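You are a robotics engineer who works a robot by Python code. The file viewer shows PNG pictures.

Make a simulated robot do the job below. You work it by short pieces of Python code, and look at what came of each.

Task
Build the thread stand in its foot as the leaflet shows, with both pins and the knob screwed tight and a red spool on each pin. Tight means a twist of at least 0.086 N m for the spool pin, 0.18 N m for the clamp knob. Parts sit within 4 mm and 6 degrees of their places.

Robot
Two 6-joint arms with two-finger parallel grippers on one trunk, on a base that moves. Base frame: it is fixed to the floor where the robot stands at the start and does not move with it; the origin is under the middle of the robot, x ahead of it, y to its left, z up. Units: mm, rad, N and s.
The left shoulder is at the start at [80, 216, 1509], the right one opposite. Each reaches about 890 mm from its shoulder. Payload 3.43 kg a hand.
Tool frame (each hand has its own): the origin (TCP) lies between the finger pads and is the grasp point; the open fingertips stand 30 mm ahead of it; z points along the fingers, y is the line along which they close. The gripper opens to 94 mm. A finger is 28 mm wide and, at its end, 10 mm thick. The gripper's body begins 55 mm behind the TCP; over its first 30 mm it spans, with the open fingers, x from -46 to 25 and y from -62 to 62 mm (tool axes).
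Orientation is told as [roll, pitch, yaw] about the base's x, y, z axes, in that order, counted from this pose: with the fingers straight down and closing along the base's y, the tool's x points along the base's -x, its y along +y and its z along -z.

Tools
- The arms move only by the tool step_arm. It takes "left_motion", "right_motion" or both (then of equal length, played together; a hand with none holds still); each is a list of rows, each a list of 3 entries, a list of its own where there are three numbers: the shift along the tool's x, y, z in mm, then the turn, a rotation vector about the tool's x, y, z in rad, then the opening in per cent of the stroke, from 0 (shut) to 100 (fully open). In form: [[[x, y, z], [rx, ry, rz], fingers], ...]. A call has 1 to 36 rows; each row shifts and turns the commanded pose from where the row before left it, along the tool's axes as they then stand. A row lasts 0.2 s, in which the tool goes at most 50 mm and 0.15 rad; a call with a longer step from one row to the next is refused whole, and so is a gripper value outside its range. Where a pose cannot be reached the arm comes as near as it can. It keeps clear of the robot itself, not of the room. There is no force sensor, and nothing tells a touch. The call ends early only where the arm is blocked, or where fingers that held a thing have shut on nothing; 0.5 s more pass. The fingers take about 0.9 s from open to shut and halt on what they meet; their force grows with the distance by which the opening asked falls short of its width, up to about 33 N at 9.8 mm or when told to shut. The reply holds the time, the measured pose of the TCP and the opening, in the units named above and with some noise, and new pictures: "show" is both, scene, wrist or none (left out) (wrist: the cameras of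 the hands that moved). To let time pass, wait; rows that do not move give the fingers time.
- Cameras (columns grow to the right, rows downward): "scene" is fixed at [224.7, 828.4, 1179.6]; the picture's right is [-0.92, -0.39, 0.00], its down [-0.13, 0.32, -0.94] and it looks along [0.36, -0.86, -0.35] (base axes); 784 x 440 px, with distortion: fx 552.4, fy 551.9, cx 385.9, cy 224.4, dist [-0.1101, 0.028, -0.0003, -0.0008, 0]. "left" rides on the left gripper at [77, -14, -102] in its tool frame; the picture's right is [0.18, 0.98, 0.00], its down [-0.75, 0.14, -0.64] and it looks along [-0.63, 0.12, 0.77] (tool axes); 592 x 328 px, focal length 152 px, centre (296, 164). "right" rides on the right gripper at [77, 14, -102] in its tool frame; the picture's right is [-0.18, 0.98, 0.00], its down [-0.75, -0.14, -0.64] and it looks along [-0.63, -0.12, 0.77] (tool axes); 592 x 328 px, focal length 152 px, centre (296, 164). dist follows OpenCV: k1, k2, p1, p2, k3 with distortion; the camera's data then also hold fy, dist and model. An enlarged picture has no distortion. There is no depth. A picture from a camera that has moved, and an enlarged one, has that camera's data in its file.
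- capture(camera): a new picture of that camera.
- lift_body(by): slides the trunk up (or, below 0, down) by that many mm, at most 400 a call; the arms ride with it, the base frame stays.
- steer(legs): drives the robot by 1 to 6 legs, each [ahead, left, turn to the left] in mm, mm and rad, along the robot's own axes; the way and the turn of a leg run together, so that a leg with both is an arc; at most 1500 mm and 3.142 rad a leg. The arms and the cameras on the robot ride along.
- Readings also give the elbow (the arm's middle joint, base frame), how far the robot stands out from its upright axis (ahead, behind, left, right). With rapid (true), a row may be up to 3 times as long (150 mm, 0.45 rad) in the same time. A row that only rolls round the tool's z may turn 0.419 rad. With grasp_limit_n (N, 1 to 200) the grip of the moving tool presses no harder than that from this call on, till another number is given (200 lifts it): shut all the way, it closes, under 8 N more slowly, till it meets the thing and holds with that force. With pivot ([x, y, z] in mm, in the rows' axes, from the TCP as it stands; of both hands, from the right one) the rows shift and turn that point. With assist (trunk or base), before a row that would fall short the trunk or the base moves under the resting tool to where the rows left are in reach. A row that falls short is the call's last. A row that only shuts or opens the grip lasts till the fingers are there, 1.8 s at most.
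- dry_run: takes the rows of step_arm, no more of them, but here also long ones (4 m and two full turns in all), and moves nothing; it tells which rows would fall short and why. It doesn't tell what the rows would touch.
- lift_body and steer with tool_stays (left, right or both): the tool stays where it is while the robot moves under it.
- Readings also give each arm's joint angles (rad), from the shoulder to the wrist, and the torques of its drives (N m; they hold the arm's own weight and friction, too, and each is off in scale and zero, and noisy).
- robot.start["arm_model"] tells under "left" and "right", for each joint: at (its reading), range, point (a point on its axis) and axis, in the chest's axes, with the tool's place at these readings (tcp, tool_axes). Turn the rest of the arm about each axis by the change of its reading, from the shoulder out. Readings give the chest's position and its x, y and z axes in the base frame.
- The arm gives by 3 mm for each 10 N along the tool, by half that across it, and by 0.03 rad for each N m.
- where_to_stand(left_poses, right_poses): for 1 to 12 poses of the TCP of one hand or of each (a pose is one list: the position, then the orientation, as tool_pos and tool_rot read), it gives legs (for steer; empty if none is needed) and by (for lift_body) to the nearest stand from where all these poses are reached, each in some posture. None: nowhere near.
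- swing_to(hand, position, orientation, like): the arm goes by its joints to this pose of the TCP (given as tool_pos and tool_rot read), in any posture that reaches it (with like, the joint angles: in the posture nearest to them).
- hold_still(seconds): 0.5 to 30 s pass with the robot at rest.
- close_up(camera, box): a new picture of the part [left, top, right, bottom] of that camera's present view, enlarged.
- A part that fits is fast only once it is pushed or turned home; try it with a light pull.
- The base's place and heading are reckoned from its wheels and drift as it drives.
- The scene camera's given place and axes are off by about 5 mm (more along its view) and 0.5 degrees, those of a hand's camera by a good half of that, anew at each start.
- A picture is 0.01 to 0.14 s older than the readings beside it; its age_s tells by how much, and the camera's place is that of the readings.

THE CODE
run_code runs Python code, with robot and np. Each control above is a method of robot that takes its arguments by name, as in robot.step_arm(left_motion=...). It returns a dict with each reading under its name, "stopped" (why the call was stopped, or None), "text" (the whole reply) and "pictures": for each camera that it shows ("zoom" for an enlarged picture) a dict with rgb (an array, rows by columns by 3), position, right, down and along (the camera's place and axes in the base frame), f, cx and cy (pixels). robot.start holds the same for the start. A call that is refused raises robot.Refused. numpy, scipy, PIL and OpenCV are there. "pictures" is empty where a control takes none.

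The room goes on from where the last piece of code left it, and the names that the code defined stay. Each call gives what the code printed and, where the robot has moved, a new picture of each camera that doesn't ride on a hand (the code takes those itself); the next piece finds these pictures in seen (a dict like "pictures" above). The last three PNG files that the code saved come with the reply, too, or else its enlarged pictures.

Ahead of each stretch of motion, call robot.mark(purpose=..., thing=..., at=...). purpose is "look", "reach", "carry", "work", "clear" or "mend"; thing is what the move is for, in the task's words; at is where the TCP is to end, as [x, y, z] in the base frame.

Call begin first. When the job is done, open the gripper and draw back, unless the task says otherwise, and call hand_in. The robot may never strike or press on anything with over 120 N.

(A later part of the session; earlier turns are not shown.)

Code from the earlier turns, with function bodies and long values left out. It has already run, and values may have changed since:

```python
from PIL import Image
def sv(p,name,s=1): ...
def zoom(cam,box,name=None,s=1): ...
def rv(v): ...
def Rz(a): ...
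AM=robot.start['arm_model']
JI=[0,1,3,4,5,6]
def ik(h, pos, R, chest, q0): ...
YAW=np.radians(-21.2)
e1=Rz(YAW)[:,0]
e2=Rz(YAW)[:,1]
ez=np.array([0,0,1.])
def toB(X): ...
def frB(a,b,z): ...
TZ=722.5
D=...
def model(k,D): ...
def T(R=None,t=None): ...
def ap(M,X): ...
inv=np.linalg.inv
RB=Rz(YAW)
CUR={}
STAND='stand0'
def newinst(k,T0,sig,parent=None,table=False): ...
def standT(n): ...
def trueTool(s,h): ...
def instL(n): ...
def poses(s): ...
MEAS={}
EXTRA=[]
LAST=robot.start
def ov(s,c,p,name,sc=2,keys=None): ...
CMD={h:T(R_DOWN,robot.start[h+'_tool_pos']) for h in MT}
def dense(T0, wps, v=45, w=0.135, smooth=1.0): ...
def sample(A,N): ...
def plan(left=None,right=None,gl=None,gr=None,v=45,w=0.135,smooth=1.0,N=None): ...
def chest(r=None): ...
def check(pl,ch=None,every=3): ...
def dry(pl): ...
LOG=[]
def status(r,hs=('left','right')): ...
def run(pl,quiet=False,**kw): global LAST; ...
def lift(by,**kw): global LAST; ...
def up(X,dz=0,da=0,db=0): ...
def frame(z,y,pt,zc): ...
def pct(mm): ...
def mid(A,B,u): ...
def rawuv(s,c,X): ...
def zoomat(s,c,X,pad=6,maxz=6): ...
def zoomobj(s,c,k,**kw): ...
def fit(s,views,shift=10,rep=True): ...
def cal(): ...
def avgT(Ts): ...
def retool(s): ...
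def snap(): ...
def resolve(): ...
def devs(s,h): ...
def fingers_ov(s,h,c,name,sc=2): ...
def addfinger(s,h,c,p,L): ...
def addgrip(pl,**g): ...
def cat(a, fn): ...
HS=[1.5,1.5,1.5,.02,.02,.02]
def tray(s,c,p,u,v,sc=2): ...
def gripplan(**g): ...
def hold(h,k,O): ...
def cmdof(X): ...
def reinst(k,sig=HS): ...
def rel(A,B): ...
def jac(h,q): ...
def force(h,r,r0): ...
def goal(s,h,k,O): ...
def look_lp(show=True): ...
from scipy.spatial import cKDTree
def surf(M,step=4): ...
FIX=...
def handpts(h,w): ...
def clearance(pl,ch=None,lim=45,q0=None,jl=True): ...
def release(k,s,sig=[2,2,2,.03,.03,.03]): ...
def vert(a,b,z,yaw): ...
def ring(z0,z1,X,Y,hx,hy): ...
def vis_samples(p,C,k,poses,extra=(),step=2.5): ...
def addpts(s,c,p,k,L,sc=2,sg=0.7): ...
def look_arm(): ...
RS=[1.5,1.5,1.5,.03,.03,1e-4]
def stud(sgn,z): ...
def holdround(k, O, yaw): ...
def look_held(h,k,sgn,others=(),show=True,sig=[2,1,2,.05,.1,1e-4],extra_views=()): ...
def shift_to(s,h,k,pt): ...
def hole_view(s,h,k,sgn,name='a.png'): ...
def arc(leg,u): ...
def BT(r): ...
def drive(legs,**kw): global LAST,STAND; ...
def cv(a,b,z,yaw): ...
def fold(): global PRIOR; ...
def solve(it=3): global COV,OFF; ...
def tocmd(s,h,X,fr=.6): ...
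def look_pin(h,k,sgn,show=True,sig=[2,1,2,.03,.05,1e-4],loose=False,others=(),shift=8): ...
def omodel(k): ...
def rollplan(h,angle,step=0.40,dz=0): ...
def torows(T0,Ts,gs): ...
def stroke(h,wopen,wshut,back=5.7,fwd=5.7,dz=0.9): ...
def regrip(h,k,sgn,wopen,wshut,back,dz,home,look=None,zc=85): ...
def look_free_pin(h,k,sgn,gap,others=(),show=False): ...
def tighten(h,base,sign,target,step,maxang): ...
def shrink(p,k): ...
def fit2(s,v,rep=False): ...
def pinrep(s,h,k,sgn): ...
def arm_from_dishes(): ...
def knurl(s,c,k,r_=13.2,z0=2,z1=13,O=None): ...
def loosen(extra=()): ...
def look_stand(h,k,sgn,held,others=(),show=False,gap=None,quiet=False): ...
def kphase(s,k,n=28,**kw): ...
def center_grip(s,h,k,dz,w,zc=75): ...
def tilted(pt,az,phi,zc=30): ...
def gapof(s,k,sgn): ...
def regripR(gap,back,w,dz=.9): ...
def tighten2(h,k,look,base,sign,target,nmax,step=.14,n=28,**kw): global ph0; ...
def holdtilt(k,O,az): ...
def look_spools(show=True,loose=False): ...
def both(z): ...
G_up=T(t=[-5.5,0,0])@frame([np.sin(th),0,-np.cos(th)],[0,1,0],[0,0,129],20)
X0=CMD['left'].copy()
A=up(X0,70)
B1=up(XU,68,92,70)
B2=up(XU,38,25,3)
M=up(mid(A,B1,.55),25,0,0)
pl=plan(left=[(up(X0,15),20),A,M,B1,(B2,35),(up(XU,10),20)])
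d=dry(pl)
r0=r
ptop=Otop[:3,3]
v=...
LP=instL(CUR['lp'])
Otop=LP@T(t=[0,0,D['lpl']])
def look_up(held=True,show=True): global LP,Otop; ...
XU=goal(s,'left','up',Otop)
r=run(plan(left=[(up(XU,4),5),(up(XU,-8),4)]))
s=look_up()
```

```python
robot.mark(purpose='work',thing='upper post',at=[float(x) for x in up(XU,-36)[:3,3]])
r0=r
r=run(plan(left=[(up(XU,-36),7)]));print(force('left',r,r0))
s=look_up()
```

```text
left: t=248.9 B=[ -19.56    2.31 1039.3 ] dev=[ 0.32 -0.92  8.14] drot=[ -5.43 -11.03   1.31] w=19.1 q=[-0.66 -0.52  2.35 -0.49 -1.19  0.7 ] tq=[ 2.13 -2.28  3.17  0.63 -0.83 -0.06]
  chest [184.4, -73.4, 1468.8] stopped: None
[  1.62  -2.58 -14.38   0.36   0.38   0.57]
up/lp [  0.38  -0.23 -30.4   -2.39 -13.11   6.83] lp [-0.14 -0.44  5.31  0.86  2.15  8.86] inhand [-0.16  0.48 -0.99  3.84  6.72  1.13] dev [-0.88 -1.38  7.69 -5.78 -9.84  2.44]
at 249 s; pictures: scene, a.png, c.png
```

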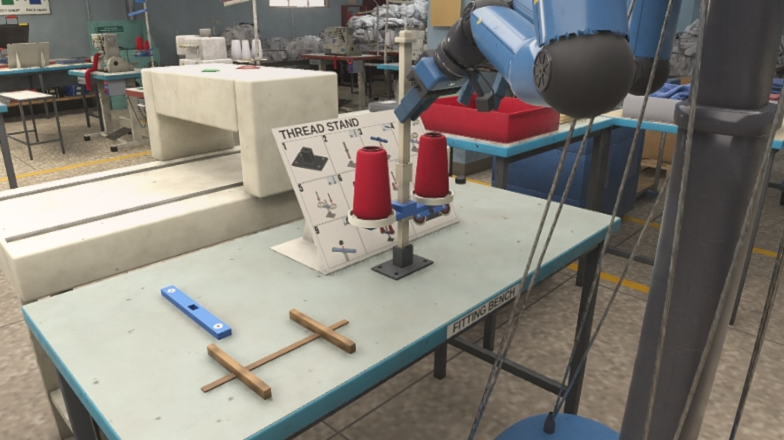

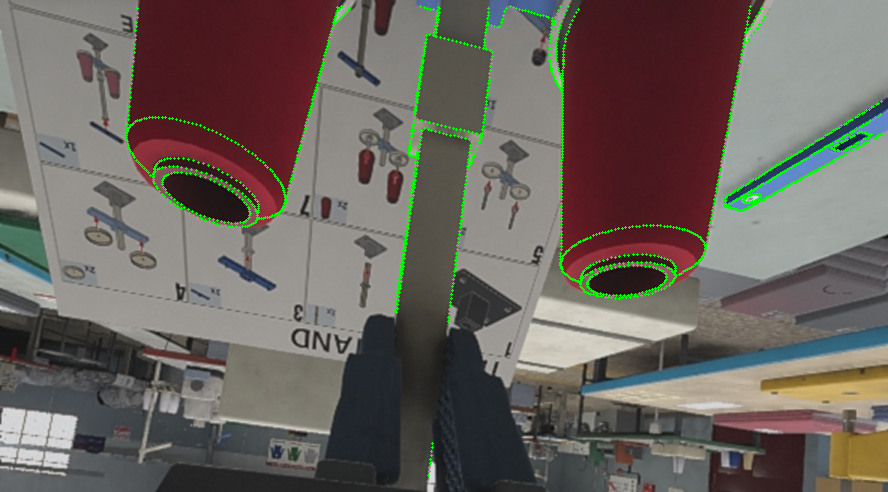

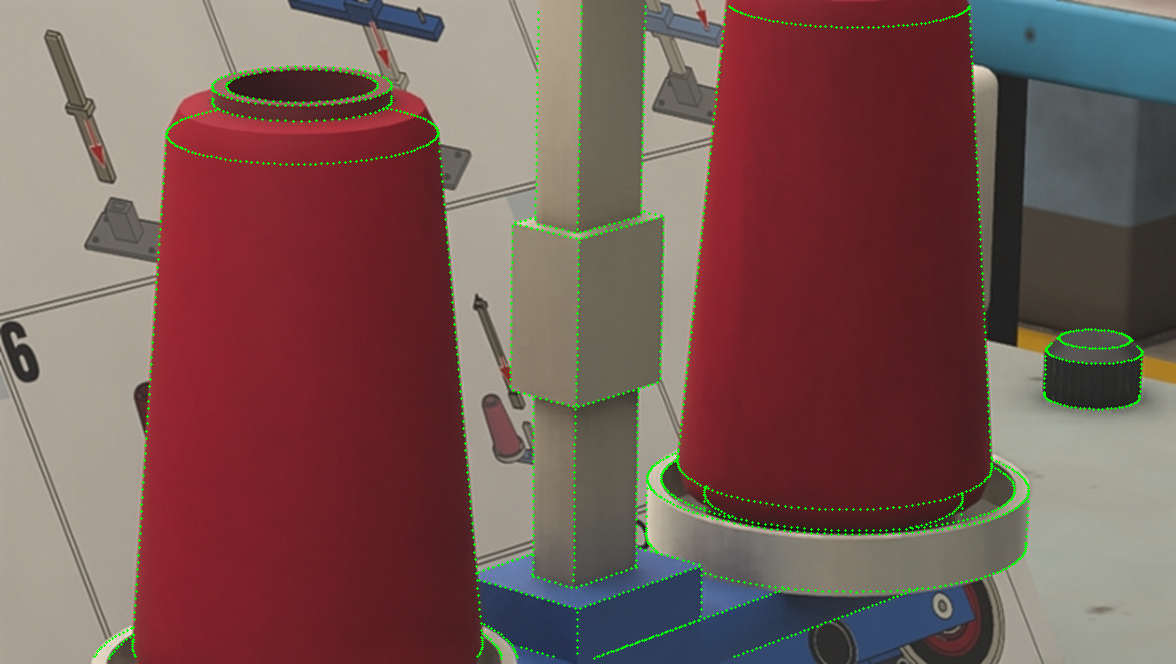

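```python
robot.mark(purpose='clear',thing='upper post',at=[float(x) for x in up(XU,-30,-32)[:3,3]])
r=run(addgrip(plan(left=[(up(XU,-29.5),5)]),left=pct(42)))
newinst('up',Otop@T(t=[0,0,-30.2]),HS)
s=look_up(False)
print(sorted({(round(toB(r_['chest position'])[0]/20)*20,round(r_['chest position'][2]/10)*10) for r_,c in LOG}))
print({k:v_ for k,v_ in LAST.items() if k not in('pictures','text')})
print(toB([224.7,828.4,1179.6]),FIX.keys())
for k in('guide','knob'):print(k,toB(instL(CUR[k])[:3,3]),(RB.T@instL(CUR[k])[:3,:3]).round(3))
```

```text
left: t=250.2 B=[ -19.35    2.6  1039.3 ] dev=[ 0.52 -0.63  1.64] drot=[0.6  0.1  1.75] w=42.1 q=[-0.66 -0.51  2.35 -0.49 -1.21  0.69] tq=[ 1.86  1.66  9.16 -0.61  0.73 -0.1 ]
  chest [185.8, -73.8, 1467.9] stopped: None
up/lp [ -0.08   0.   -30.37  -4.11  -5.94   7.41] lp [-0.17 -0.41  5.32  4.1   5.21  9.38] inhand  dev [ 0.35 -1.41  1.34  0.06  0.95  2.82]
[(-580, 1370), (-580, 1510), (-380, 1310), (-380, 1370), (-380, 1470), (-380, 1500)]
{'stopped': None, 'time_s': 250.2, 'left_tool_pos': [564.2, -94.3, 1039.3], 'left_tool_rot': [0.002, -0.793, -0.352], 'left_gripper_width': 42.1, 'left_joint angles': [-0.66, -0.51, 0.0, 2.351, -0.489, -1.211, 0.686], 'left_joint torques': [1.86, 1.66, 0.0, 9.16, -0.61, 0.73, -0.1], 'left_elbow': [259.4, 224.1, 1134.2], 'right_tool_pos': [506.2, -353.8, 1036.2], 'right_tool_rot': [0.0, -0.439, 1.035], 'right_gripper_width': 78.4, 'right_joint angles': [0.072, -0.089, 0.0, 2.154, 0.475, -1.969, -1.253], 'right_joint torques': [0.6, 5.73, -0.66, 4.33, 0.49, 0.22, -0.03], 'right_elbow': [188.8, -302.7, 1104.9], "left joints allow a turn about the tool's z of": [3.665, -2.269], 'trunk travel left (down, up)': [-800.0, 40.0], 'robot x, y, heading': [186.5, -70.8, -0.355], 'stands out': [453.0, 391.0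, 378.0, 375.0], 'chest position': [185.8, -73.8, 1467.9], 'chest axes': [[0.9378, -0.3472, -0.0001], [0.3472, 0.9378, -0.0001], [0.0002, 0.0, 1.0]]}
[-670.95  738.85 1179.6 ] dict_keys(['leaflet', 'machine'])
guide [123.54 385.11 719.79] [[ 0.02 -1.   -0.  ]
 [ 1.    0.02 -0.  ]
 [ 0.   -0.    1.  ]]
knob [ 284.17 -565.82  719.94] [[ 1. -0.  0.]
 [ 0.  1. -0.]
 [-0.  0.  1.]]
at 250 s; pictures: scene, a.png, c.png
```

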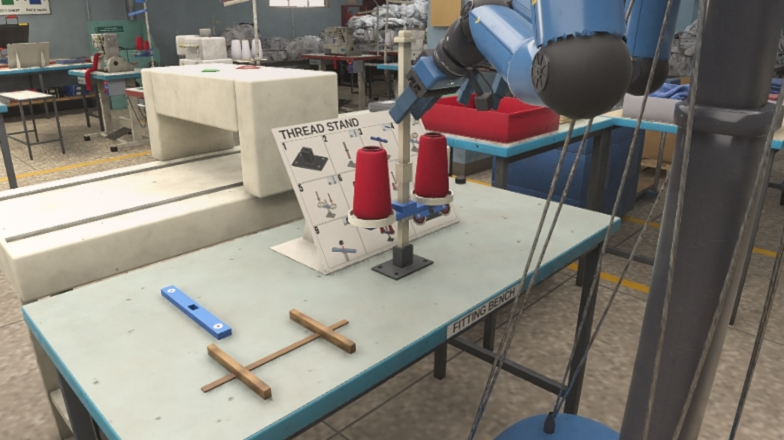

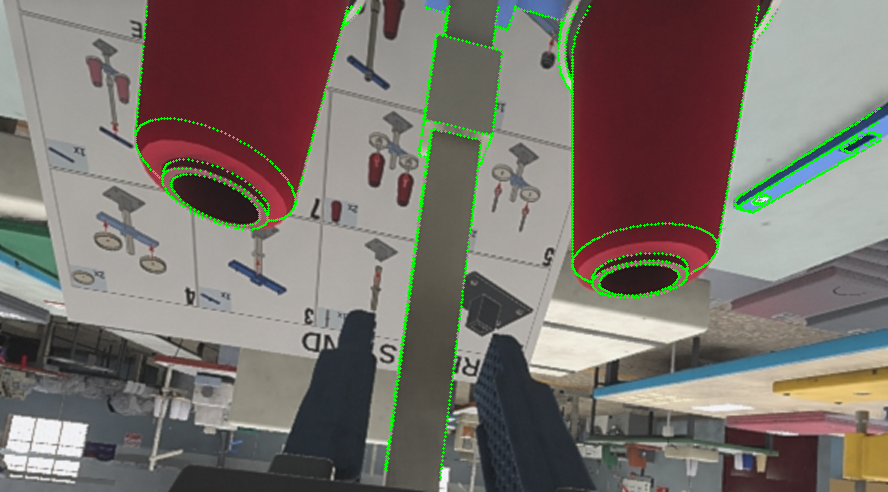

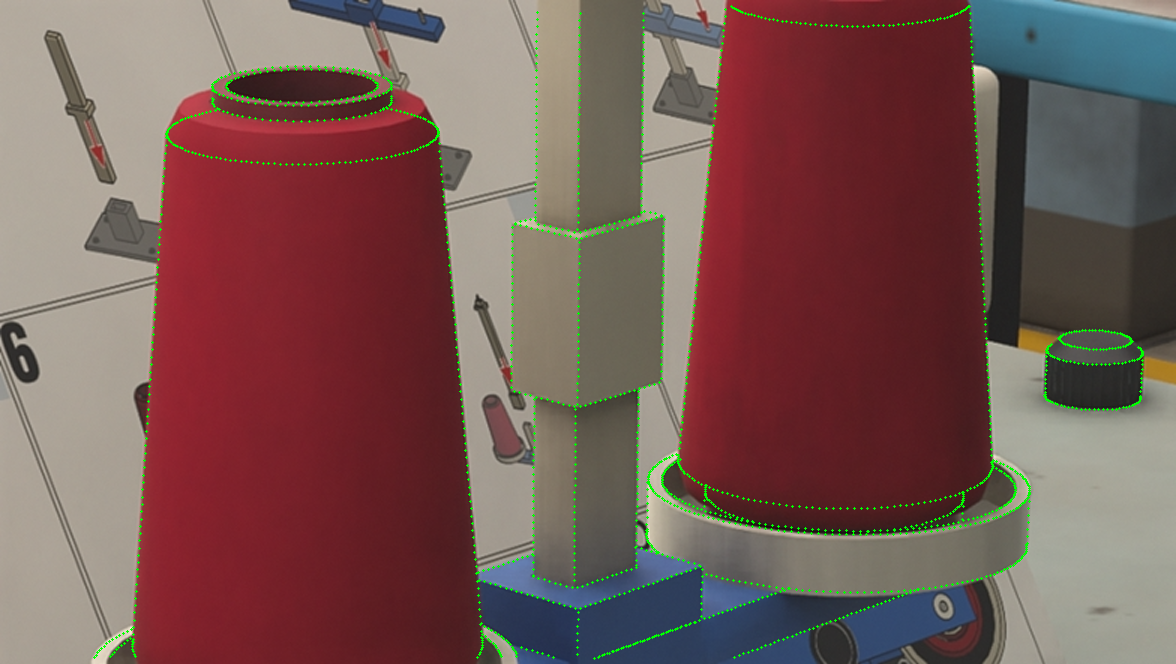

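```python
z=zoom('left',[20,10,290,160]);Image.fromarray(z['rgb'][::-1,::-1]).resize((1184,656),Image.LANCZOS).save('a.png')
z=zoomat(s,'scene',instL(CUR['knob'])[:3,3][None],maxz=12);sv(z,'b.png',1)
sv(s['pic']['right'],'c.png',2)
ch=chest()
kn=toB(instL(CUR['knob'])[:3,3]);gd=toB(instL(CUR['guide'])[:3,3])
for zs in(1300,1260,1230,1210,1190,1170):
    c=[ch[0],ch[1],zs,ch[3]]
    X=cv(kn[0],kn[1],TZ+32,-20);q,e=ik('right',X[:3,3],X[:3,:3],c,[-.3,.3,0,1,0,-1.3,0])
    X=cv(gd[0],gd[1],TZ+32,0);q2,e2_=ik('left',X[:3,3],X[:3,:3],c,[.3,.3,0,1,0,-1.3,0])
    print(zs,q[JI],round(e,1),q2[JI],round(e2_,1))
print(np.array(AM['right']['range'])[JI])
```

```text
1300 [ 0.39  0.96  0.22  0.   -1.13 -0.03] 28.0 [ 0.58  0.46  1.11 -0.   -1.58 -0.59] 0.0
1260 [ 0.39  1.02  0.22  0.   -1.21 -0.03] 12.1 [ 0.58  0.46  1.25 -0.   -1.7  -0.59] 0.0
1230 [ 0.39  1.06  0.22  0.   -1.27 -0.03] 1.5 [ 0.58  0.46  1.33 -0.   -1.8  -0.59] 0.0
1210 [ 0.39  0.96  0.48  0.   -1.45 -0.03] 0.0 [ 0.58  0.47  1.38 -0.   -1.85 -0.59] 0.0
1190 [ 0.39  0.93  0.61  0.   -1.54 -0.03] 0.0 [ 0.58  0.48  1.43 -0.   -1.91 -0.59] 0.0
1170 [ 0.39  0.92  0.7   0.   -1.62 -0.03] 0.0 [ 0.58  0.5   1.47 -0.   -1.96 -0.59] 0.0
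[[-1.87  1.87]
 [-1.15  2.16]
 [ 0.03  2.57]
 [-2.86  2.86]
 [-2.01  2.01]
 [-3.    3.  ]]
at 250 s; pictures: a.png, b.png, c.png
```

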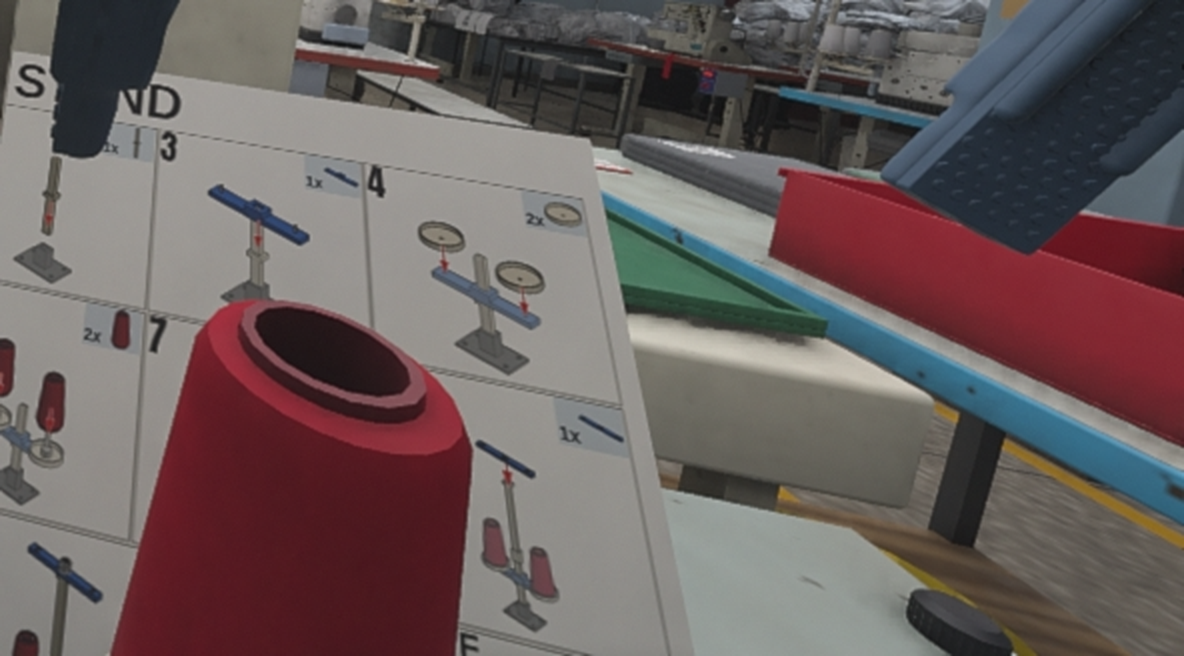

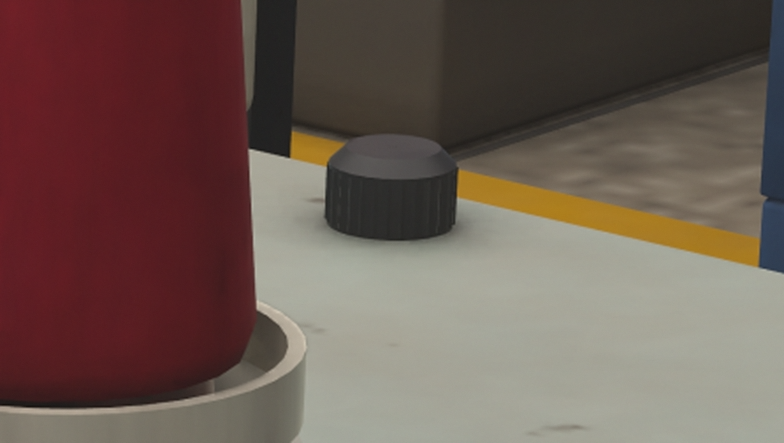

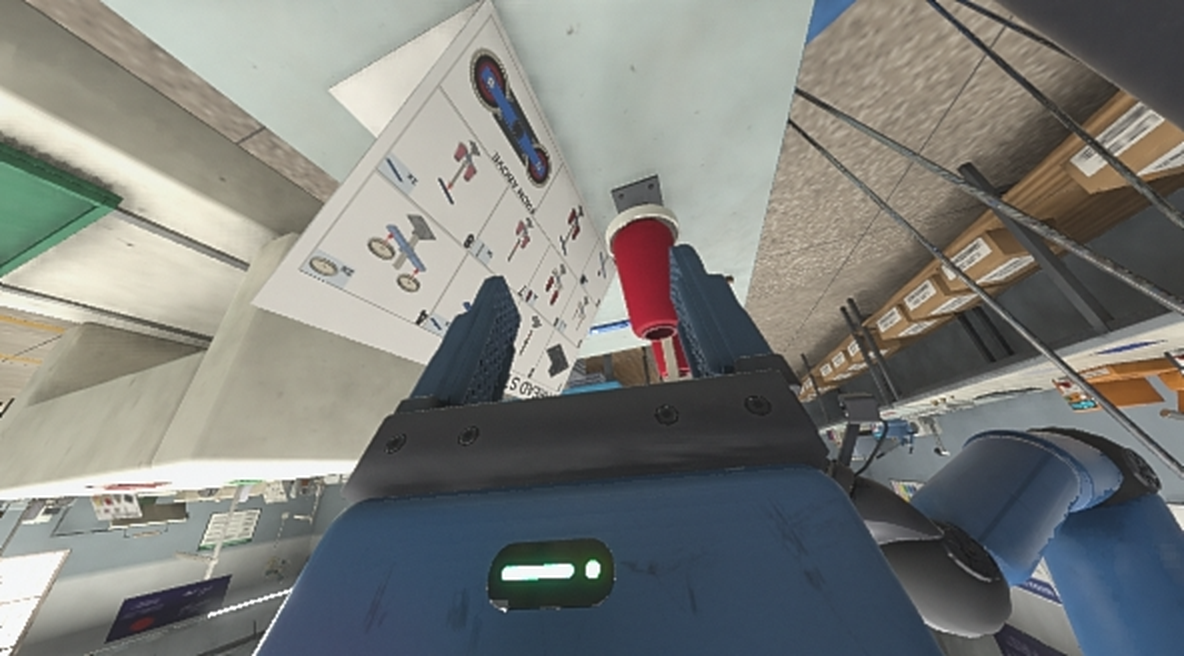

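```python
DIP=268
Og=instL(CUR['guide']);yg=np.degrees(np.arctan2(*(RB.T@-Og[:3,1])[[1,0]]));print(yg)
gG=cv(gd[0],gd[1],TZ+31.5,yg);gK=cv(kn[0],kn[1],TZ+32.5,120)
X0=CMD['left'].copy();A=up(X0,0,-34,0);B=up(X0,0,-40,130)
E=up(gG,DIP+27)
pl=plan(left=[(A,22),B,E],right=[up(gK,DIP+35)],gl=pct(42),gr=pct(52))
clearance(pl,lim=60);dry(pl)
c=[ch[0],ch[1],ch[2]-DIP,ch[3]]
sv_=dict(CMD);CMD['left']=up(gG,27);CMD['right']=up(gK,35)
clearance(plan(left=[gG],right=[gK],gl=pct(42),gr=pct(52),v=10),c,lim=120,q0={'left':[.58,.46,0,1.4,0,-1.9,-.6],'right':[.39,.9,0,.6,0,-1.5,-2.4]})
CMD.update(sv_)
```

```text
-0.9711748278261413
left 13 rows ikerr 0.0 qmin [-0.74 -0.74  1.46 -0.54 -1.96 -0.6 ] qmax [ 0.58  0.49  2.45  0.27 -0.94  0.78] qend [ 0.58  0.49  1.46 -0.   -1.96 -0.6 ]
right 13 rows ikerr 19.9 qmin [ 0.08 -0.06  0.72  0.   -2.01 -2.48] qmax [ 0.39  0.91  2.14  0.47 -1.64 -1.28] qend [ 0.39  0.91  0.72  0.   -1.64 -2.48]
l.fingers-up 9@0; l.body-up 29@0; l.fingers-spool2 43@4; l.fingers-spool1 53@0
left hand would fall short: row 6, 7, 8, 9, 10, 11, 12, 13 (row 6: the arm would meet the robot's body; short by 31.0 mm and 0.052 rad; another posture of the arm reaches the last pose; with assist the robot looks for a place from which the rows are in reach)
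right hand would fall short: row 3, 4, 5, 6, 7, 8 (row 3: joint 5 at its end (1 is at the shoulder); short by 37.0 mm and 0.07 rad; another posture of the arm reaches the last pose; with assist the robot looks for a place from which the rows are in reach)
left 5 rows ikerr 0.0 qmin [ 0.58  0.48  1.4  -0.   -1.95 -0.6 ] qmax [ 0.58  0.49  1.46 -0.   -1.88 -0.6 ] qend [ 0.58  0.48  1.4  -0.   -1.88 -0.6 ]
right 5 rows ikerr 0.0 qmin [ 0.39  0.91  0.56  0.   -1.63 -2.48] qmax [ 0.39  0.94  0.71  0.   -1.5  -2.48] qend [ 0.39  0.94  0.56  0.   -1.5  -2.48]
l.fingers-table 1@4; r.fingers-table 2@4; l.fingers-guide 9@4; r.fingers-knob 10@3; r.body-machine 32@4; r.fingers-machine 43@3; r.cam-machine 61@4; r.body-knob 68@4; l.body-guide 75@4; l.body-table 86@4; r.body-table 87@4; l.upper-dish1 95@0; l.fore-dish1 100@4; l.upper-spool2 100@0; l.fore-spool2 106@4; l.cam-guide 113@4; l.upper-arm 117@1; r.cam-knob 117@4
at 250 s; pictures: scene
```

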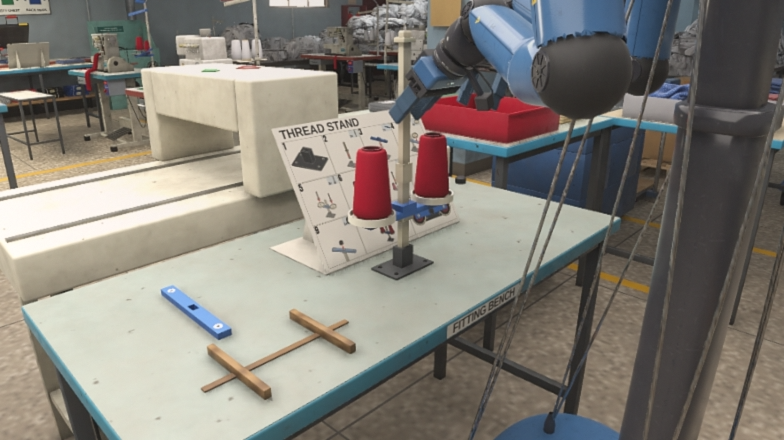

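```python
P=np.array([toB(p) for p in FIX['machine'].data]);m=(abs(P[:,1]+566)<60);print(P[m].min(0),P[m].max(0))
def lean(X,az,phi):
    u=e1*np.cos(np.radians(az))+e2*np.sin(np.radians(az));return T(rv(np.radians(phi)*np.cross(-ez,u))@X[:3,:3],X[:3,3])
gK=cv(kn[0],kn[1],TZ+32.5,80)
A=lean(up(X0,-4,-31,0),0,-3);B=lean(up(X0,-8,-26,75),0,-10);C=lean(up(X0,-5,30,190),0,-20)
EK=up(gK,DIP+35);MK=lean(mid(CMD['right'],EK,.5),-15,14)
pl=plan(left=[(A,22),B,C,E],right=[MK,EK],gl=pct(42),gr=pct(52))
clearance(pl,lim=60);dry(pl)
for X in pl['left'][0][:9]:
    hp=handpts('left',42);t=cKDTree(ap(instL(CUR['up']),surf(model('up',D))))
    print(toB(X[:3,3]),{k:round(t.query(ap(standT(STAND)@X,p))[0].min()) for k,p in hp.items()})
sv_=dict(CMD);CMD['left']=up(gG,27);CMD['right']=up(gK,35)
clearance(plan(left=[gG],right=[gK],gl=pct(42),gr=pct(52),v=10),c,lim=120,q0={'left':[.58,.46,0,1.4,0,-1.9,-.6],'right':[.39,.9,0,.6,0,-1.5,-2.4]})
CMD.update(sv_)
```

```text
[ 372.04 -620.9   700.  ] [ 572.18 -510.64  805.  ]
left 13 rows ikerr 0.0 qmin [-0.7  -0.6   1.46 -0.49 -1.96 -0.6 ] qmax [ 0.58  0.49  2.44  0.15 -1.21  0.72] qend [ 0.58  0.49  1.46 -0.   -1.96 -0.6 ]
right 13 rows ikerr 0.0 qmin [ 0.08 -0.07  0.72  0.   -1.98 -1.78] qmax [ 0.39  0.91  2.14  0.46 -1.64 -1.27] qend [ 0.39  0.91  0.72  0.   -1.64 -1.78]
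l.fingers-up 9@0; l.fingers-spool2 25@4; l.body-up 28@0; l.fingers-spool1 52@0; l.fingers-pinL 54@4
every row is in reach
[ -26.61    3.23 1036.79] {'fingers': 9, 'body': 28, 'cam': 124}
[ -43.19    7.03 1034.41] {'fingers': 9, 'body': 42, 'cam': 139}
[ -48.74   34.74 1031.98] {'fingers': 14, 'body': 43, 'cam': 140}
[ -42.84   76.81 1030.32] {'fingers': 35, 'body': 35, 'cam': 134}
[ -27.29  116.4  1030.65] {'fingers': 67, 'body': 56, 'cam': 130}
[  -8.43  155.12 1031.66] {'fingers': 104, 'body': 89, 'cam': 139}
[  10.92  193.57 1033.02] {'fingers': 142, 'body': 127, 'cam': 160}
[  31.71  231.22 1035.36] {'fingers': 180, 'body': 164, 'cam': 189}
[  52.95  268.61 1038.03] {'fingers': 218, 'body': 202, 'cam': 219}
left 5 rows ikerr 0.0 qmin [ 0.58  0.48  1.4  -0.   -1.95 -0.6 ] qmax [ 0.58  0.49  1.46 -0.   -1.88 -0.6 ] qend [ 0.58  0.48  1.4  -0.   -1.88 -0.6 ]
right 5 rows ikerr 0.0 qmin [ 0.39  0.91  0.56  0.   -1.63 -1.78] qmax [ 0.39  0.94  0.71  0.   -1.5  -1.78] qend [ 0.39  0.94  0.56  0.   -1.5  -1.78]
l.fingers-table 1@4; r.fingers-table 2@4; l.fingers-guide 9@4; r.fingers-knob 10@3; r.body-machine 31@4; r.fingers-machine 42@3; r.body-knob 68@4; l.body-guide 75@4; l.body-table 86@4; r.body-table 87@4; l.upper-dish1 95@0; l.fore-dish1 100@4; l.upper-spool2 100@0; r.cam-machine 104@4; l.fore-spool2 106@4; l.cam-guide 113@4; l.upper-arm 117@1; r.cam-knob 117@4
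at 250 s; pictures: scene
```

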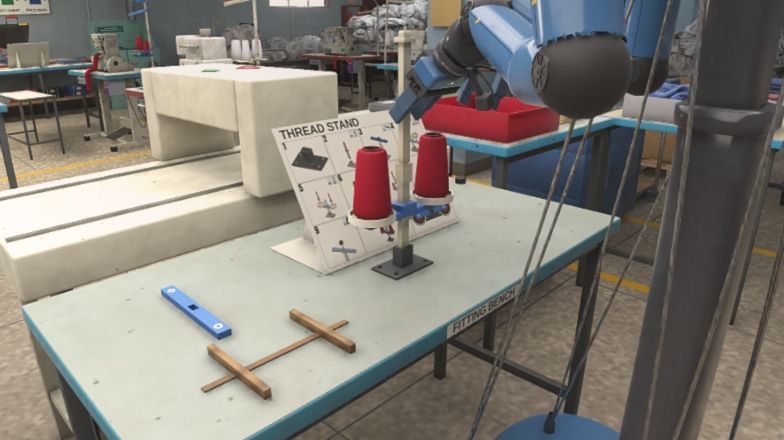

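```python
A=lean(up(X0,-3,-38,0),0,-3);B=lean(up(X0,-4,-30,75),0,-10);C=lean(up(X0,-2,30,190),0,-20)
pl=plan(left=[(A,17),(B,32),C,E],right=[MK,EK],gl=pct(42),gr=pct(52))
clearance(pl,lim=60);d=dry(pl)
assert 'every row' in d['text']
robot.mark(purpose='reach',thing='thread guide and clamp knob',at=[float(x) for x in gG[:3,3]])
r=run(pl)
reinst('knob',[6,6,.3,.003,.003,1e-4]);reinst('guide',[3,3,.3,.003,.003,.02]);reinst('up',[2,2,1,.02,.02,.04]);loosen(('pinL','pinR','spool1','spool2'))
MEAS.clear();s=snap()
v=[('left',zoomobj(s,'left','guide'),['guide']),('scene',zoomobj(s,'scene','guide'),['guide']),('right',zoomobj(s,'right','knob'),['knob']),('scene',zoomobj(s,'scene','knob'),['knob']),('scene',zoomobj(s,'scene',['up','lp','foot']),['foot','lp','arm','dish1','dish2','up'])]
fit2(s,v,True)
for k in('guide','knob'):print(k,toB(instL(CUR[k])[:3,3]))
print(rel(instL(CUR['foot']),instL(CUR['up'])))
ov(s,'right',s['pic']['right'],'a.png',2);ov(s,'left',s['pic']['left'],'b.png',2)
```

```text
left 14 rows ikerr 0.0 qmin [-0.72 -0.62  1.46 -0.5  -1.96 -0.6 ] qmax [ 0.58  0.49  2.45  0.15 -1.21  0.74] qend [ 0.58  0.49  1.46 -0.   -1.96 -0.6 ]
right 14 rows ikerr 0.0 qmin [ 0.08 -0.07  0.72  0.   -1.98 -1.78] qmax [ 0.39  0.91  2.15  0.46 -1.64 -1.26] qend [ 0.39  0.91  0.72  0.   -1.64 -1.78]
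l.fingers-up 9@0; l.body-up 27@0; l.fingers-spool2 31@6; l.fingers-spool1 52@0; l.fingers-pinL 60@6
every row is in reach
left: t=253.5 B=[ 118.99  390.93 1045.9 ] dev=[-2.27  2.05 -0.7 ] drot=[-8.19  2.78  1.42] w=42.1 q=[ 0.58  0.5   1.46  0.01 -1.96 -0.61] tq=[ 1.29 17.3   8.41 -0.2   0.17 -0.08]
right: t=253.5 B=[ 288.38 -560.68 1053.7 ] dev=[-0.61  0.15 -1.65] drot=[2.25 2.34 4.19] w=52.5 q=[ 0.39  0.91  0.72  0.   -1.64 -1.79] tq=[ 0.48 20.77  4.18  0.08 -0.11 -0.15]
  chest [185.8, -73.8, 1468.0] stopped: None
  s95 left guide n=285/285 med=0.09 in=1.00
  s95 scene guide n=468/468 med=0.07 in=1.00
  s95 right knob n=128/128 med=0.31 in=0.97
  s95 scene knob n=95/103 med=0.14 in=0.95
  s95 scene foot n=249/253 med=0.13 in=0.99
  s95 scene lp n=106/112 med=0.15 in=0.97
  s95 scene arm n=136/159 med=0.15 in=0.88
  s95 scene dish1 n=166/170 med=0.33 in=0.88
  s95 scene dish2 n=162/164 med=0.45 in=0.81
  s95 scene up n=329/469 med=0.14 in=0.91
guide [123.72 385.   719.7 ]
knob [ 284.49 -566.29  719.91]
[  1.09  -1.56 174.65   1.52   1.99  12.73]
at 253 s; pictures: scene, a.png, b.png
```

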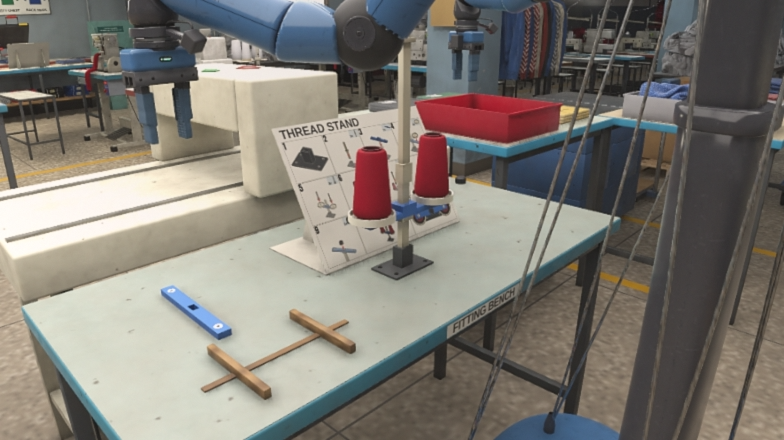

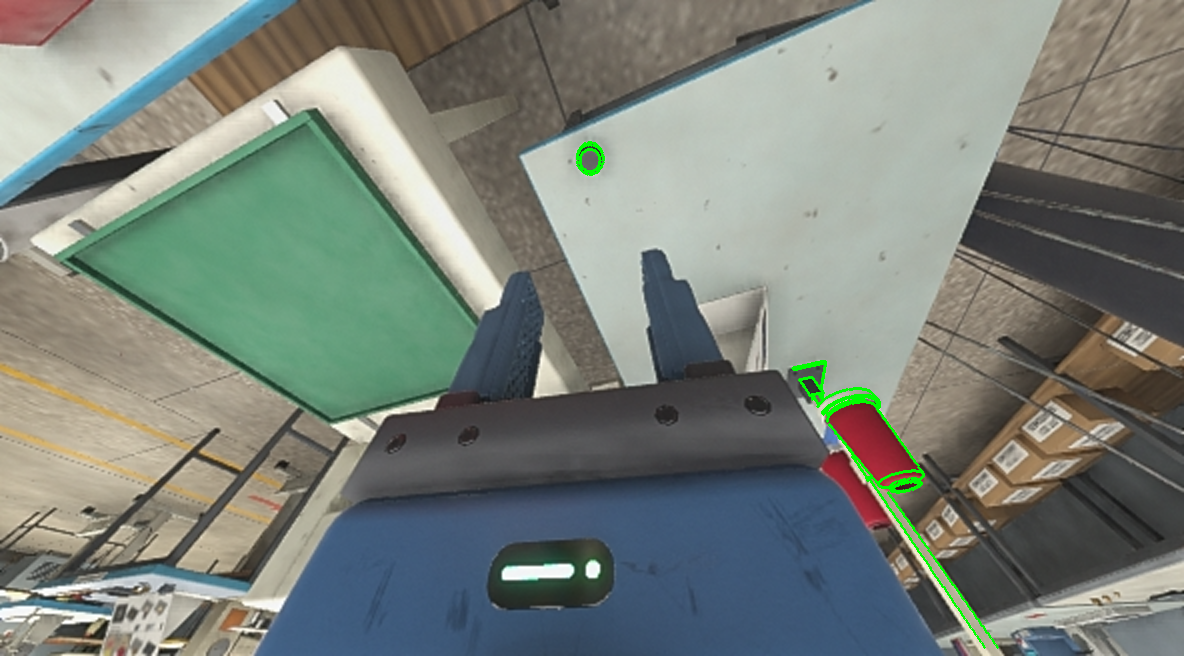

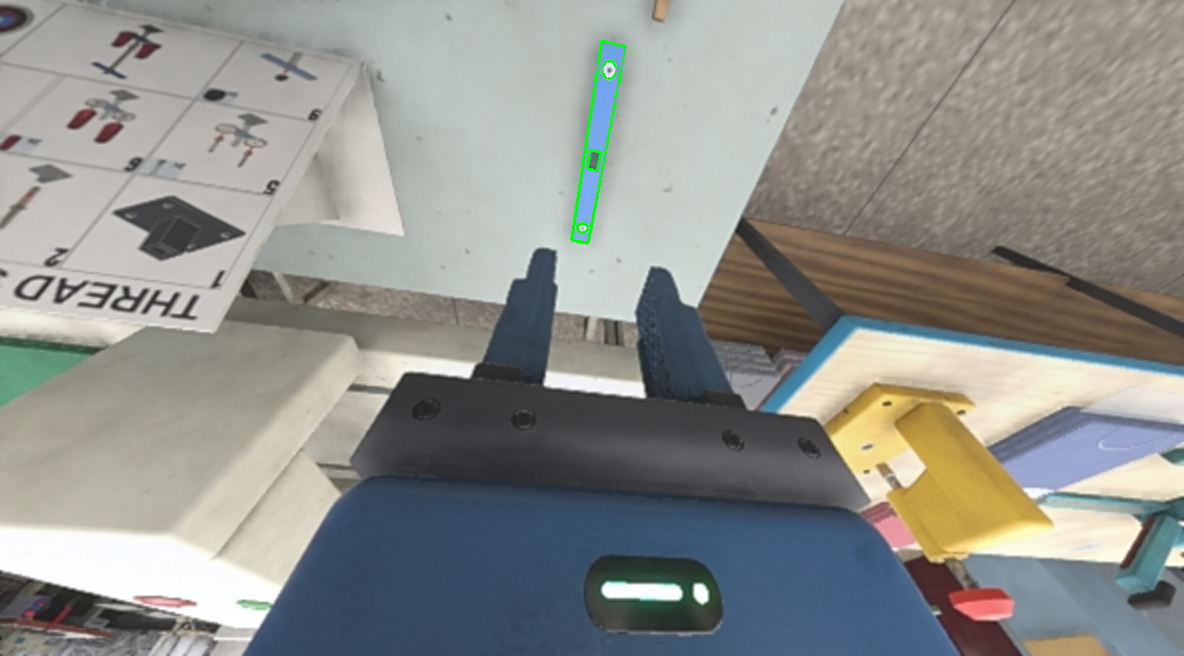

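```python
r=lift(-DIP)
MEAS.clear();s=snap()
v=[('left',zoomobj(s,'left','guide'),['guide']),('scene',zoomobj(s,'scene','guide'),['guide']),('right',zoomobj(s,'right','knob'),['knob']),('scene',zoomobj(s,'scene','knob'),['knob'])]
fit2(s,v,True)
for k,h in(('guide','left'),('knob','right')):print(k,toB(instL(CUR[k])[:3,3]),ap(inv(trueTool(s,h)),instL(CUR[k])[:3,3]),devs(s,h))
ov(s,'right',v[2][1],'a.png',1.5);ov(s,'left',v[0][1],'b.png',2)
```

```text
left: t=257.1 B=[120.17 389.56 777.3 ] dev=[-1.1   0.68 -1.3 ] drot=[-8.21 -0.22  0.4 ] w=42.1 q=[ 0.58  0.49  1.46  0.01 -1.96 -0.61] tq=[ 1.88 16.66  8.14 -0.14  0.14 -0.13]
right: t=257.1 B=[ 289.34 -561.48  787.9 ] dev=[ 0.35 -0.66  0.55] drot=[1.92 0.37 4.19] w=52.5 q=[ 0.39  0.91  0.73  0.   -1.64 -1.79] tq=[ 0.55 20.93  4.32  0.02  0.04  0.  ]
  chest [187.9, -73.7, 1201.5] stopped: None
  s96 left guide n=242/242 med=0.19 in=1.00
  s96 scene guide n=348/348 med=0.08 in=1.00
  s96 right knob n=296/310 med=0.20 in=0.91
  s96 scene knob n=97/103 med=0.20 in=0.93
guide [124.02 384.8  719.49] [-1.45 -0.88 58.6 ] [-0.99  0.95 -0.36 -7.26  0.49  1.31]
knob [ 284.27 -565.72  719.95] [-0.3  -0.43 67.86] [-0.31 -0.31  0.4   2.08  0.34  4.89]
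at 257 s; pictures: scene, a.png, b.png
```

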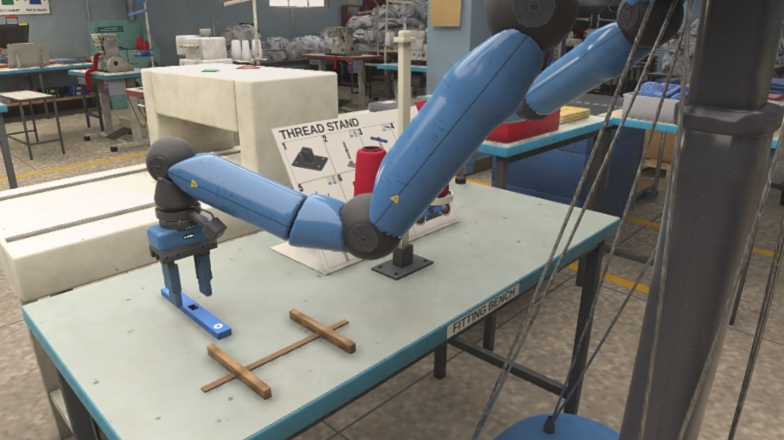

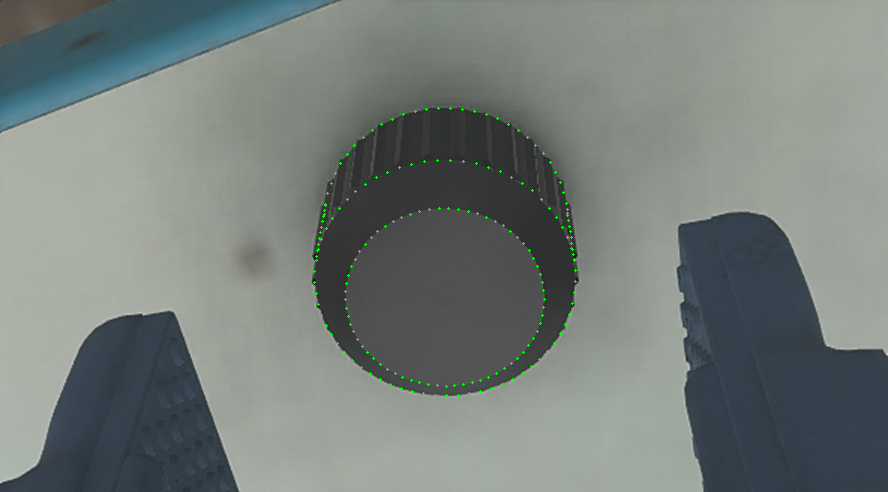

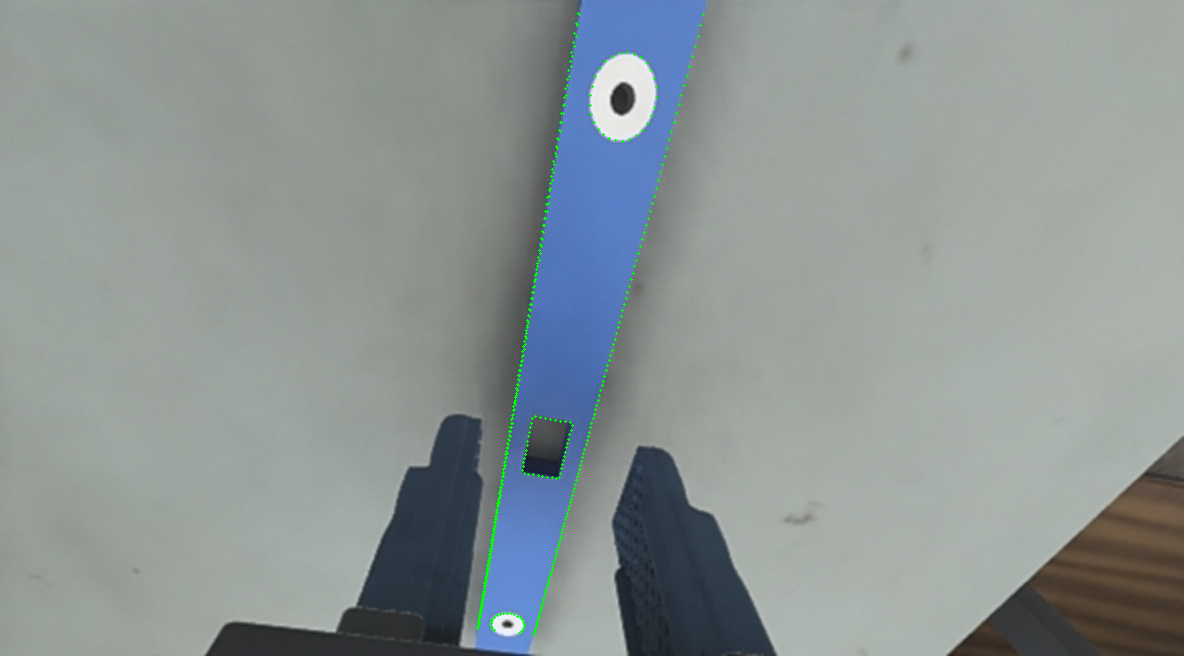

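```python
gd=toB(instL(CUR['guide'])[:3,3]);kn=toB(instL(CUR['knob'])[:3,3])
Og=instL(CUR['guide']);yg=np.degrees(np.arctan2(*(RB.T@-Og[:3,1])[[1,0]]))
gG=tocmd(s,'left',vert(gd[0],gd[1],gd[2]+31.5,yg));gK=tocmd(s,'right',vert(kn[0],kn[1],kn[2]+32,80))
r=run(plan(left=[gG],right=[gK],v=14))
MEAS.clear();s=snap()
v=[('left',zoomobj(s,'left','guide'),['guide']),('scene',zoomobj(s,'scene','guide'),['guide']),('right',zoomobj(s,'right','knob'),['knob']),('scene',zoomobj(s,'scene','knob'),['knob'])]
fit2(s,v,False)
ok=True
for k,h in(('guide','left'),('knob','right')):
    e=ap(inv(trueTool(s,h)),instL(CUR[k])[:3,3]);print(k,e,devs(s,h));ok&=abs(e[0])<1.8 and abs(e[1])<2 and 29.8<e[2]<33.8
if ok:
    Lg=inv(trueTool(s,'left'))@instL(CUR['guide']);Lk=inv(trueTool(s,'right'))@instL(CUR['knob']);Lg[1,3]=0;Lk[1,3]=0
    r=run(gripplan(left=pct(18),right=pct(27)))
    newinst('guide',Lg,HS,'left');newinst('knob',Lk,RS,'right')
    MEAS.clear();s=snap()
    v=[('left',zoomobj(s,'left','guide'),['guide']),('scene',zoomobj(s,'scene','guide'),['guide']),('right',zoomobj(s,'right','knob'),['knob']),('scene',zoomobj(s,'scene','knob'),['knob'])]
    fit2(s,v,True);print(rel(Lg,instL(CUR['guide'])),rel(Lk,instL(CUR['knob'])),instL(CUR['knob'])[:3,2:])
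ov(s,'right',v[2][1],'a.png',1.5);ov(s,'scene',v[1][1],'b.png',1.5)
```

```text
left: t=258.6 B=[122.57 387.81 750.7 ] dev=[-0.11  0.25 -0.81] drot=[-12.53   0.06   1.08] w=42.1 q=[ 0.58  0.48  1.4   0.01 -1.88 -0.6 ] tq=[ 2.09 16.72  8.78 -0.13  0.14 -0.09]
right: t=258.6 B=[ 288.63 -560.47  750.5 ] dev=[-0.8  -0.03 -0.99] drot=[ 3.04 -0.4   0.02] w=52.5 q=[ 0.39  0.94  0.55  0.   -1.49 -1.78] tq=[ 1.58 20.14  4.47  0.1  -0.14  0.01]
  chest [187.8, -73.4, 1201.5] stopped: None
guide [-0.73 -0.02 30.88] [ -1.45   1.11  -1.05 -12.47   2.02   1.48]
knob [-0.13 -0.37 31.07] [-0.83 -0.34 -0.55  1.57 -0.72 -0.37]
left: t=259.3 B=[121.4  387.79 751.3 ] dev=[-1.28  0.22 -0.21] drot=[-2.52  0.96  1.08] w=23.6 q=[ 0.57  0.47  1.41 -0.   -1.88 -0.6 ] tq=[ 1.9  16.91  8.25 -0.18  0.09 -0.15]
right: t=259.3 B=[ 290.64 -559.58  750.6 ] dev=[ 1.22  0.87 -0.89] drot=[ 0.57 -3.02  1.02] w=30.7 q=[ 0.39  0.94  0.56  0.   -1.49 -1.78] tq=[ 1.75 18.76  3.48  0.08 -0.14 -0.15]
  chest [187.9, -73.4, 1201.5] stopped: None
  s98 left guide n=128/128 med=0.17 in=0.88
  s98 scene guide n=312/312 med=0.15 in=1.00
  s98 right knob n=239/274 med=0.20 in=0.98
  s98 scene knob n=32/51 med=0.26 in=0.78
[0.19 0.17 0.16 0.87 6.16 0.12] [ 0.25 -0.19 -0.48 -2.08  4.25  0.  ] [[-0.    0.01]
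 [-0.   -0.28]
 [-1.   31.56]]
at 259 s; pictures: scene, a.png, b.png
```

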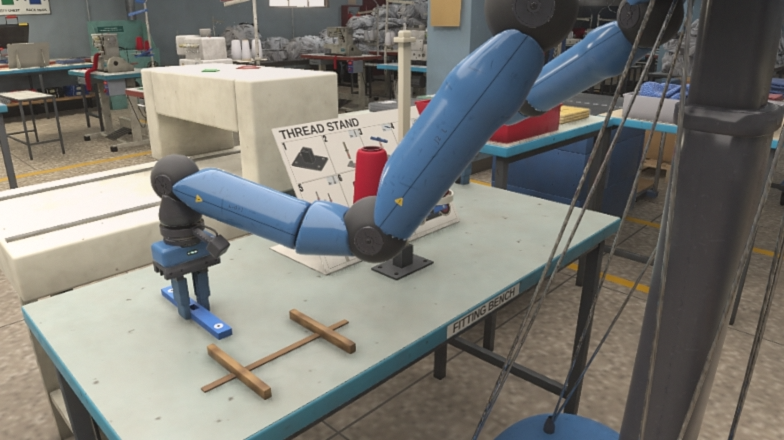

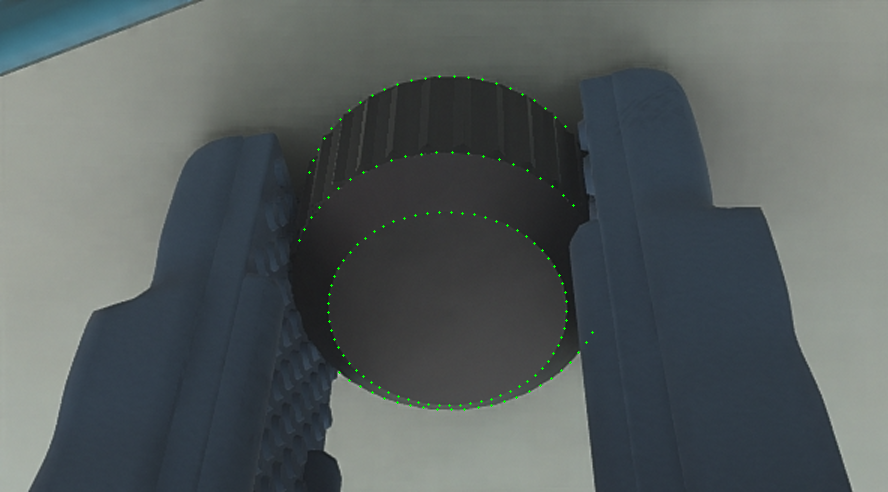

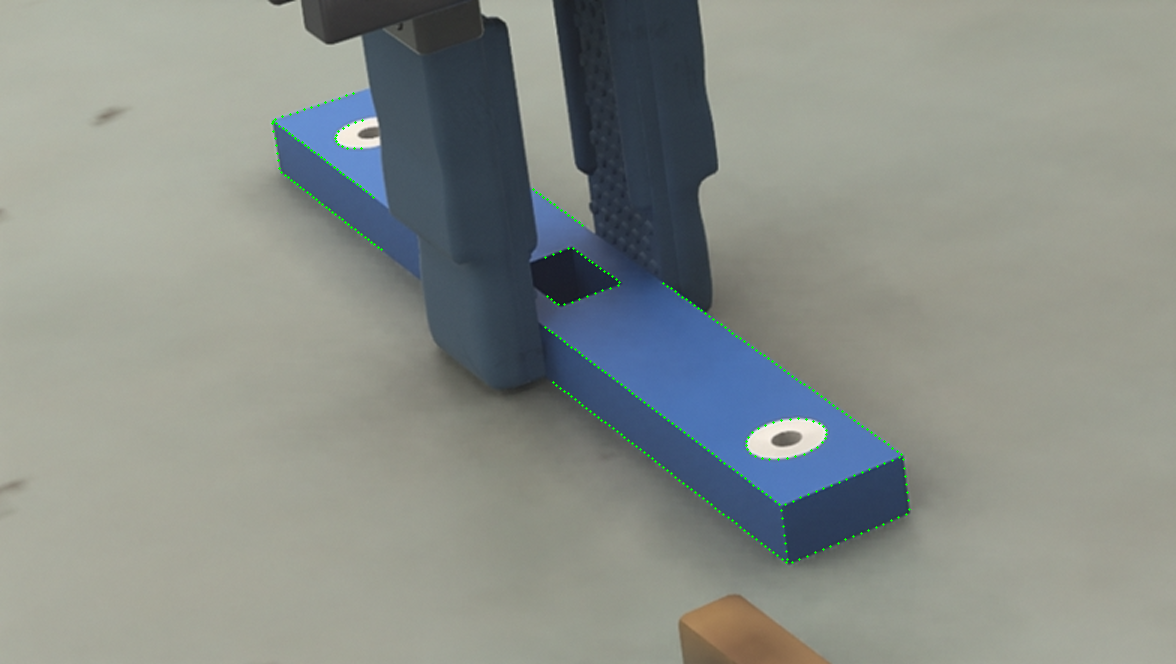

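```python
robot.mark(purpose='carry',thing='thread guide and clamp knob',at=[float(x) for x in cv(0,0,1186,-90)[:3,3]])
print(LAST['trunk travel left (down, up)'])
r=lift(min(307,LAST['trunk travel left (down, up)'][1]))
ch=chest();print(toB(ap(standT(STAND),np.array(ch[:3]))),ch[3]-YAW)
for a in(-620,-640,-660,-680,-700):
    c=[*ap(inv(standT(STAND)),frB(a,0,ch[2])),ch[3]];o=[]
    for h,z,y,q6 in(('left',1180,-90,-1.2),('left',1228,-90,-1.2),('right',1194,180,-2.8),('right',1230,180,-2.8)):
        X=cv(0,0,z,y);q,e=ik(h,X[:3,3],X[:3,:3],c,[-.3,.8,0,1,0,-1.7,q6]);o.append(f'{q[[0,1,2,5]]} {e:.0f}')
    print(a,*o)
```

```text
[-532.0, 308.0]
left: t=263.8 B=[ 122.28  388.56 1058.  ] dev=[-0.4   0.99 -0.51] drot=[-2.5   2.96  1.08] w=23.6 q=[ 0.58  0.47  1.41 -0.   -1.88 -0.6 ] tq=[ 1.73 18.22  8.75 -0.14 -0.01 -0.11]
right: t=263.8 B=[ 288.   -559.97 1055.9 ] dev=[-1.42  0.48 -2.59] drot=[ 2.06 -0.24 -0.98] w=30.9 q=[ 0.39  0.94  0.55  0.   -1.49 -1.78] tq=[ 0.54 21.84  4.8   0.07  0.   -0.02]
  chest [187.3, -73.4, 1507.6] stopped: None
[-379.8  -114.55 1507.36] 0.017330739503713055
-620 [-0.39  0.79  0.   -2.01] 5 [-0.39  0.88  0.   -2.01] 32 [-0.37  0.8   0.   -2.01] 17 [-0.37  0.87  0.   -2.01] 37
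-640 [-0.38  0.85  0.   -1.97] 0 [-0.38  0.93  0.   -2.01] 17 [-0.36  0.85  0.   -2.01] 3 [-0.36  0.92  0.   -2.01] 22
-660 [-0.37  0.91  0.   -1.91] 0 [-0.37  0.96  0.   -2.01] 1 [-0.35  0.91  0.   -1.96] 0 [-0.35  0.96  0.   -2.01] 6
-680 [-0.35  0.99  0.   -1.83] 0 [-0.35  1.03  0.   -1.94] 0 [-0.33  0.98  0.   -1.88] 0 [-0.33  1.02  0.   -1.96] 0
-700 [-0.34  1.1   0.   -1.72] 0 [-0.34  1.12  0.   -1.84] 0 [-0.32  1.07  0.   -1.78] 0 [-0.32  1.1   0.   -1.87] 0
at 264 s; pictures: scene
```

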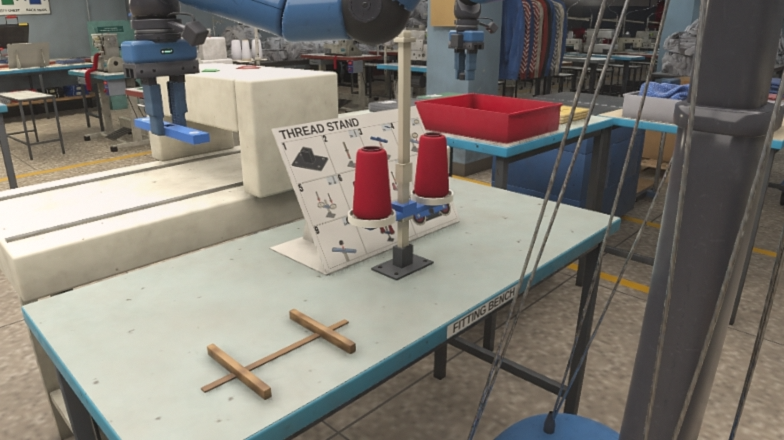

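```python
S=standT(STAND);hd=ch[3]+np.arctan2(S[1,0],S[0,0])
dv=Rz(hd).T@(frB(-686,0,0)-ap(S,np.array([ch[0],ch[1],0])));print(dv)
r=drive([[dv[0],dv[1],0]])
reinst('guide');reinst('knob',RS);MEAS.clear();EXTRA.clear()
s=snap()
ov(s,'right',s['pic']['right'],'a.png',2);ov(s,'left',s['pic']['left'],'b.png',2)
pg=zoomobj(s,'scene','guide',pad=25)
if pg is not None: ov(s,'scene',pg,'c.png',1.5)
```

```text
[-305.61  118.03    0.24]
left: t=266.5 B=[-193.02  501.5  1057.8 ] dev=[ 1.11  1.26 -0.71] drot=[-4.52  0.98  2.47] w=23.6 q=[ 0.58  0.47  1.41 -0.   -1.88 -0.6 ] tq=[ 2.17 17.12  8.74 -0.06  0.23 -0.14]
right: t=266.5 B=[ -28.78 -448.46 1057.3 ] dev=[-0.08 -0.45 -1.19] drot=[ 2.06 -0.24  0.41] w=30.9 q=[ 0.39  0.94  0.55  0.   -1.49 -1.78] tq=[ 0.29 21.    4.28  0.08  0.1  -0.05]
  chest [-67.3, 147.6, 1507.5] stopped: None
[-63.1, 146.6, -0.357] [-695.58   -1.52 1507.5 ] 0.015937999206467712
at 266 s; pictures: scene, a.png, b.png, c.png
```

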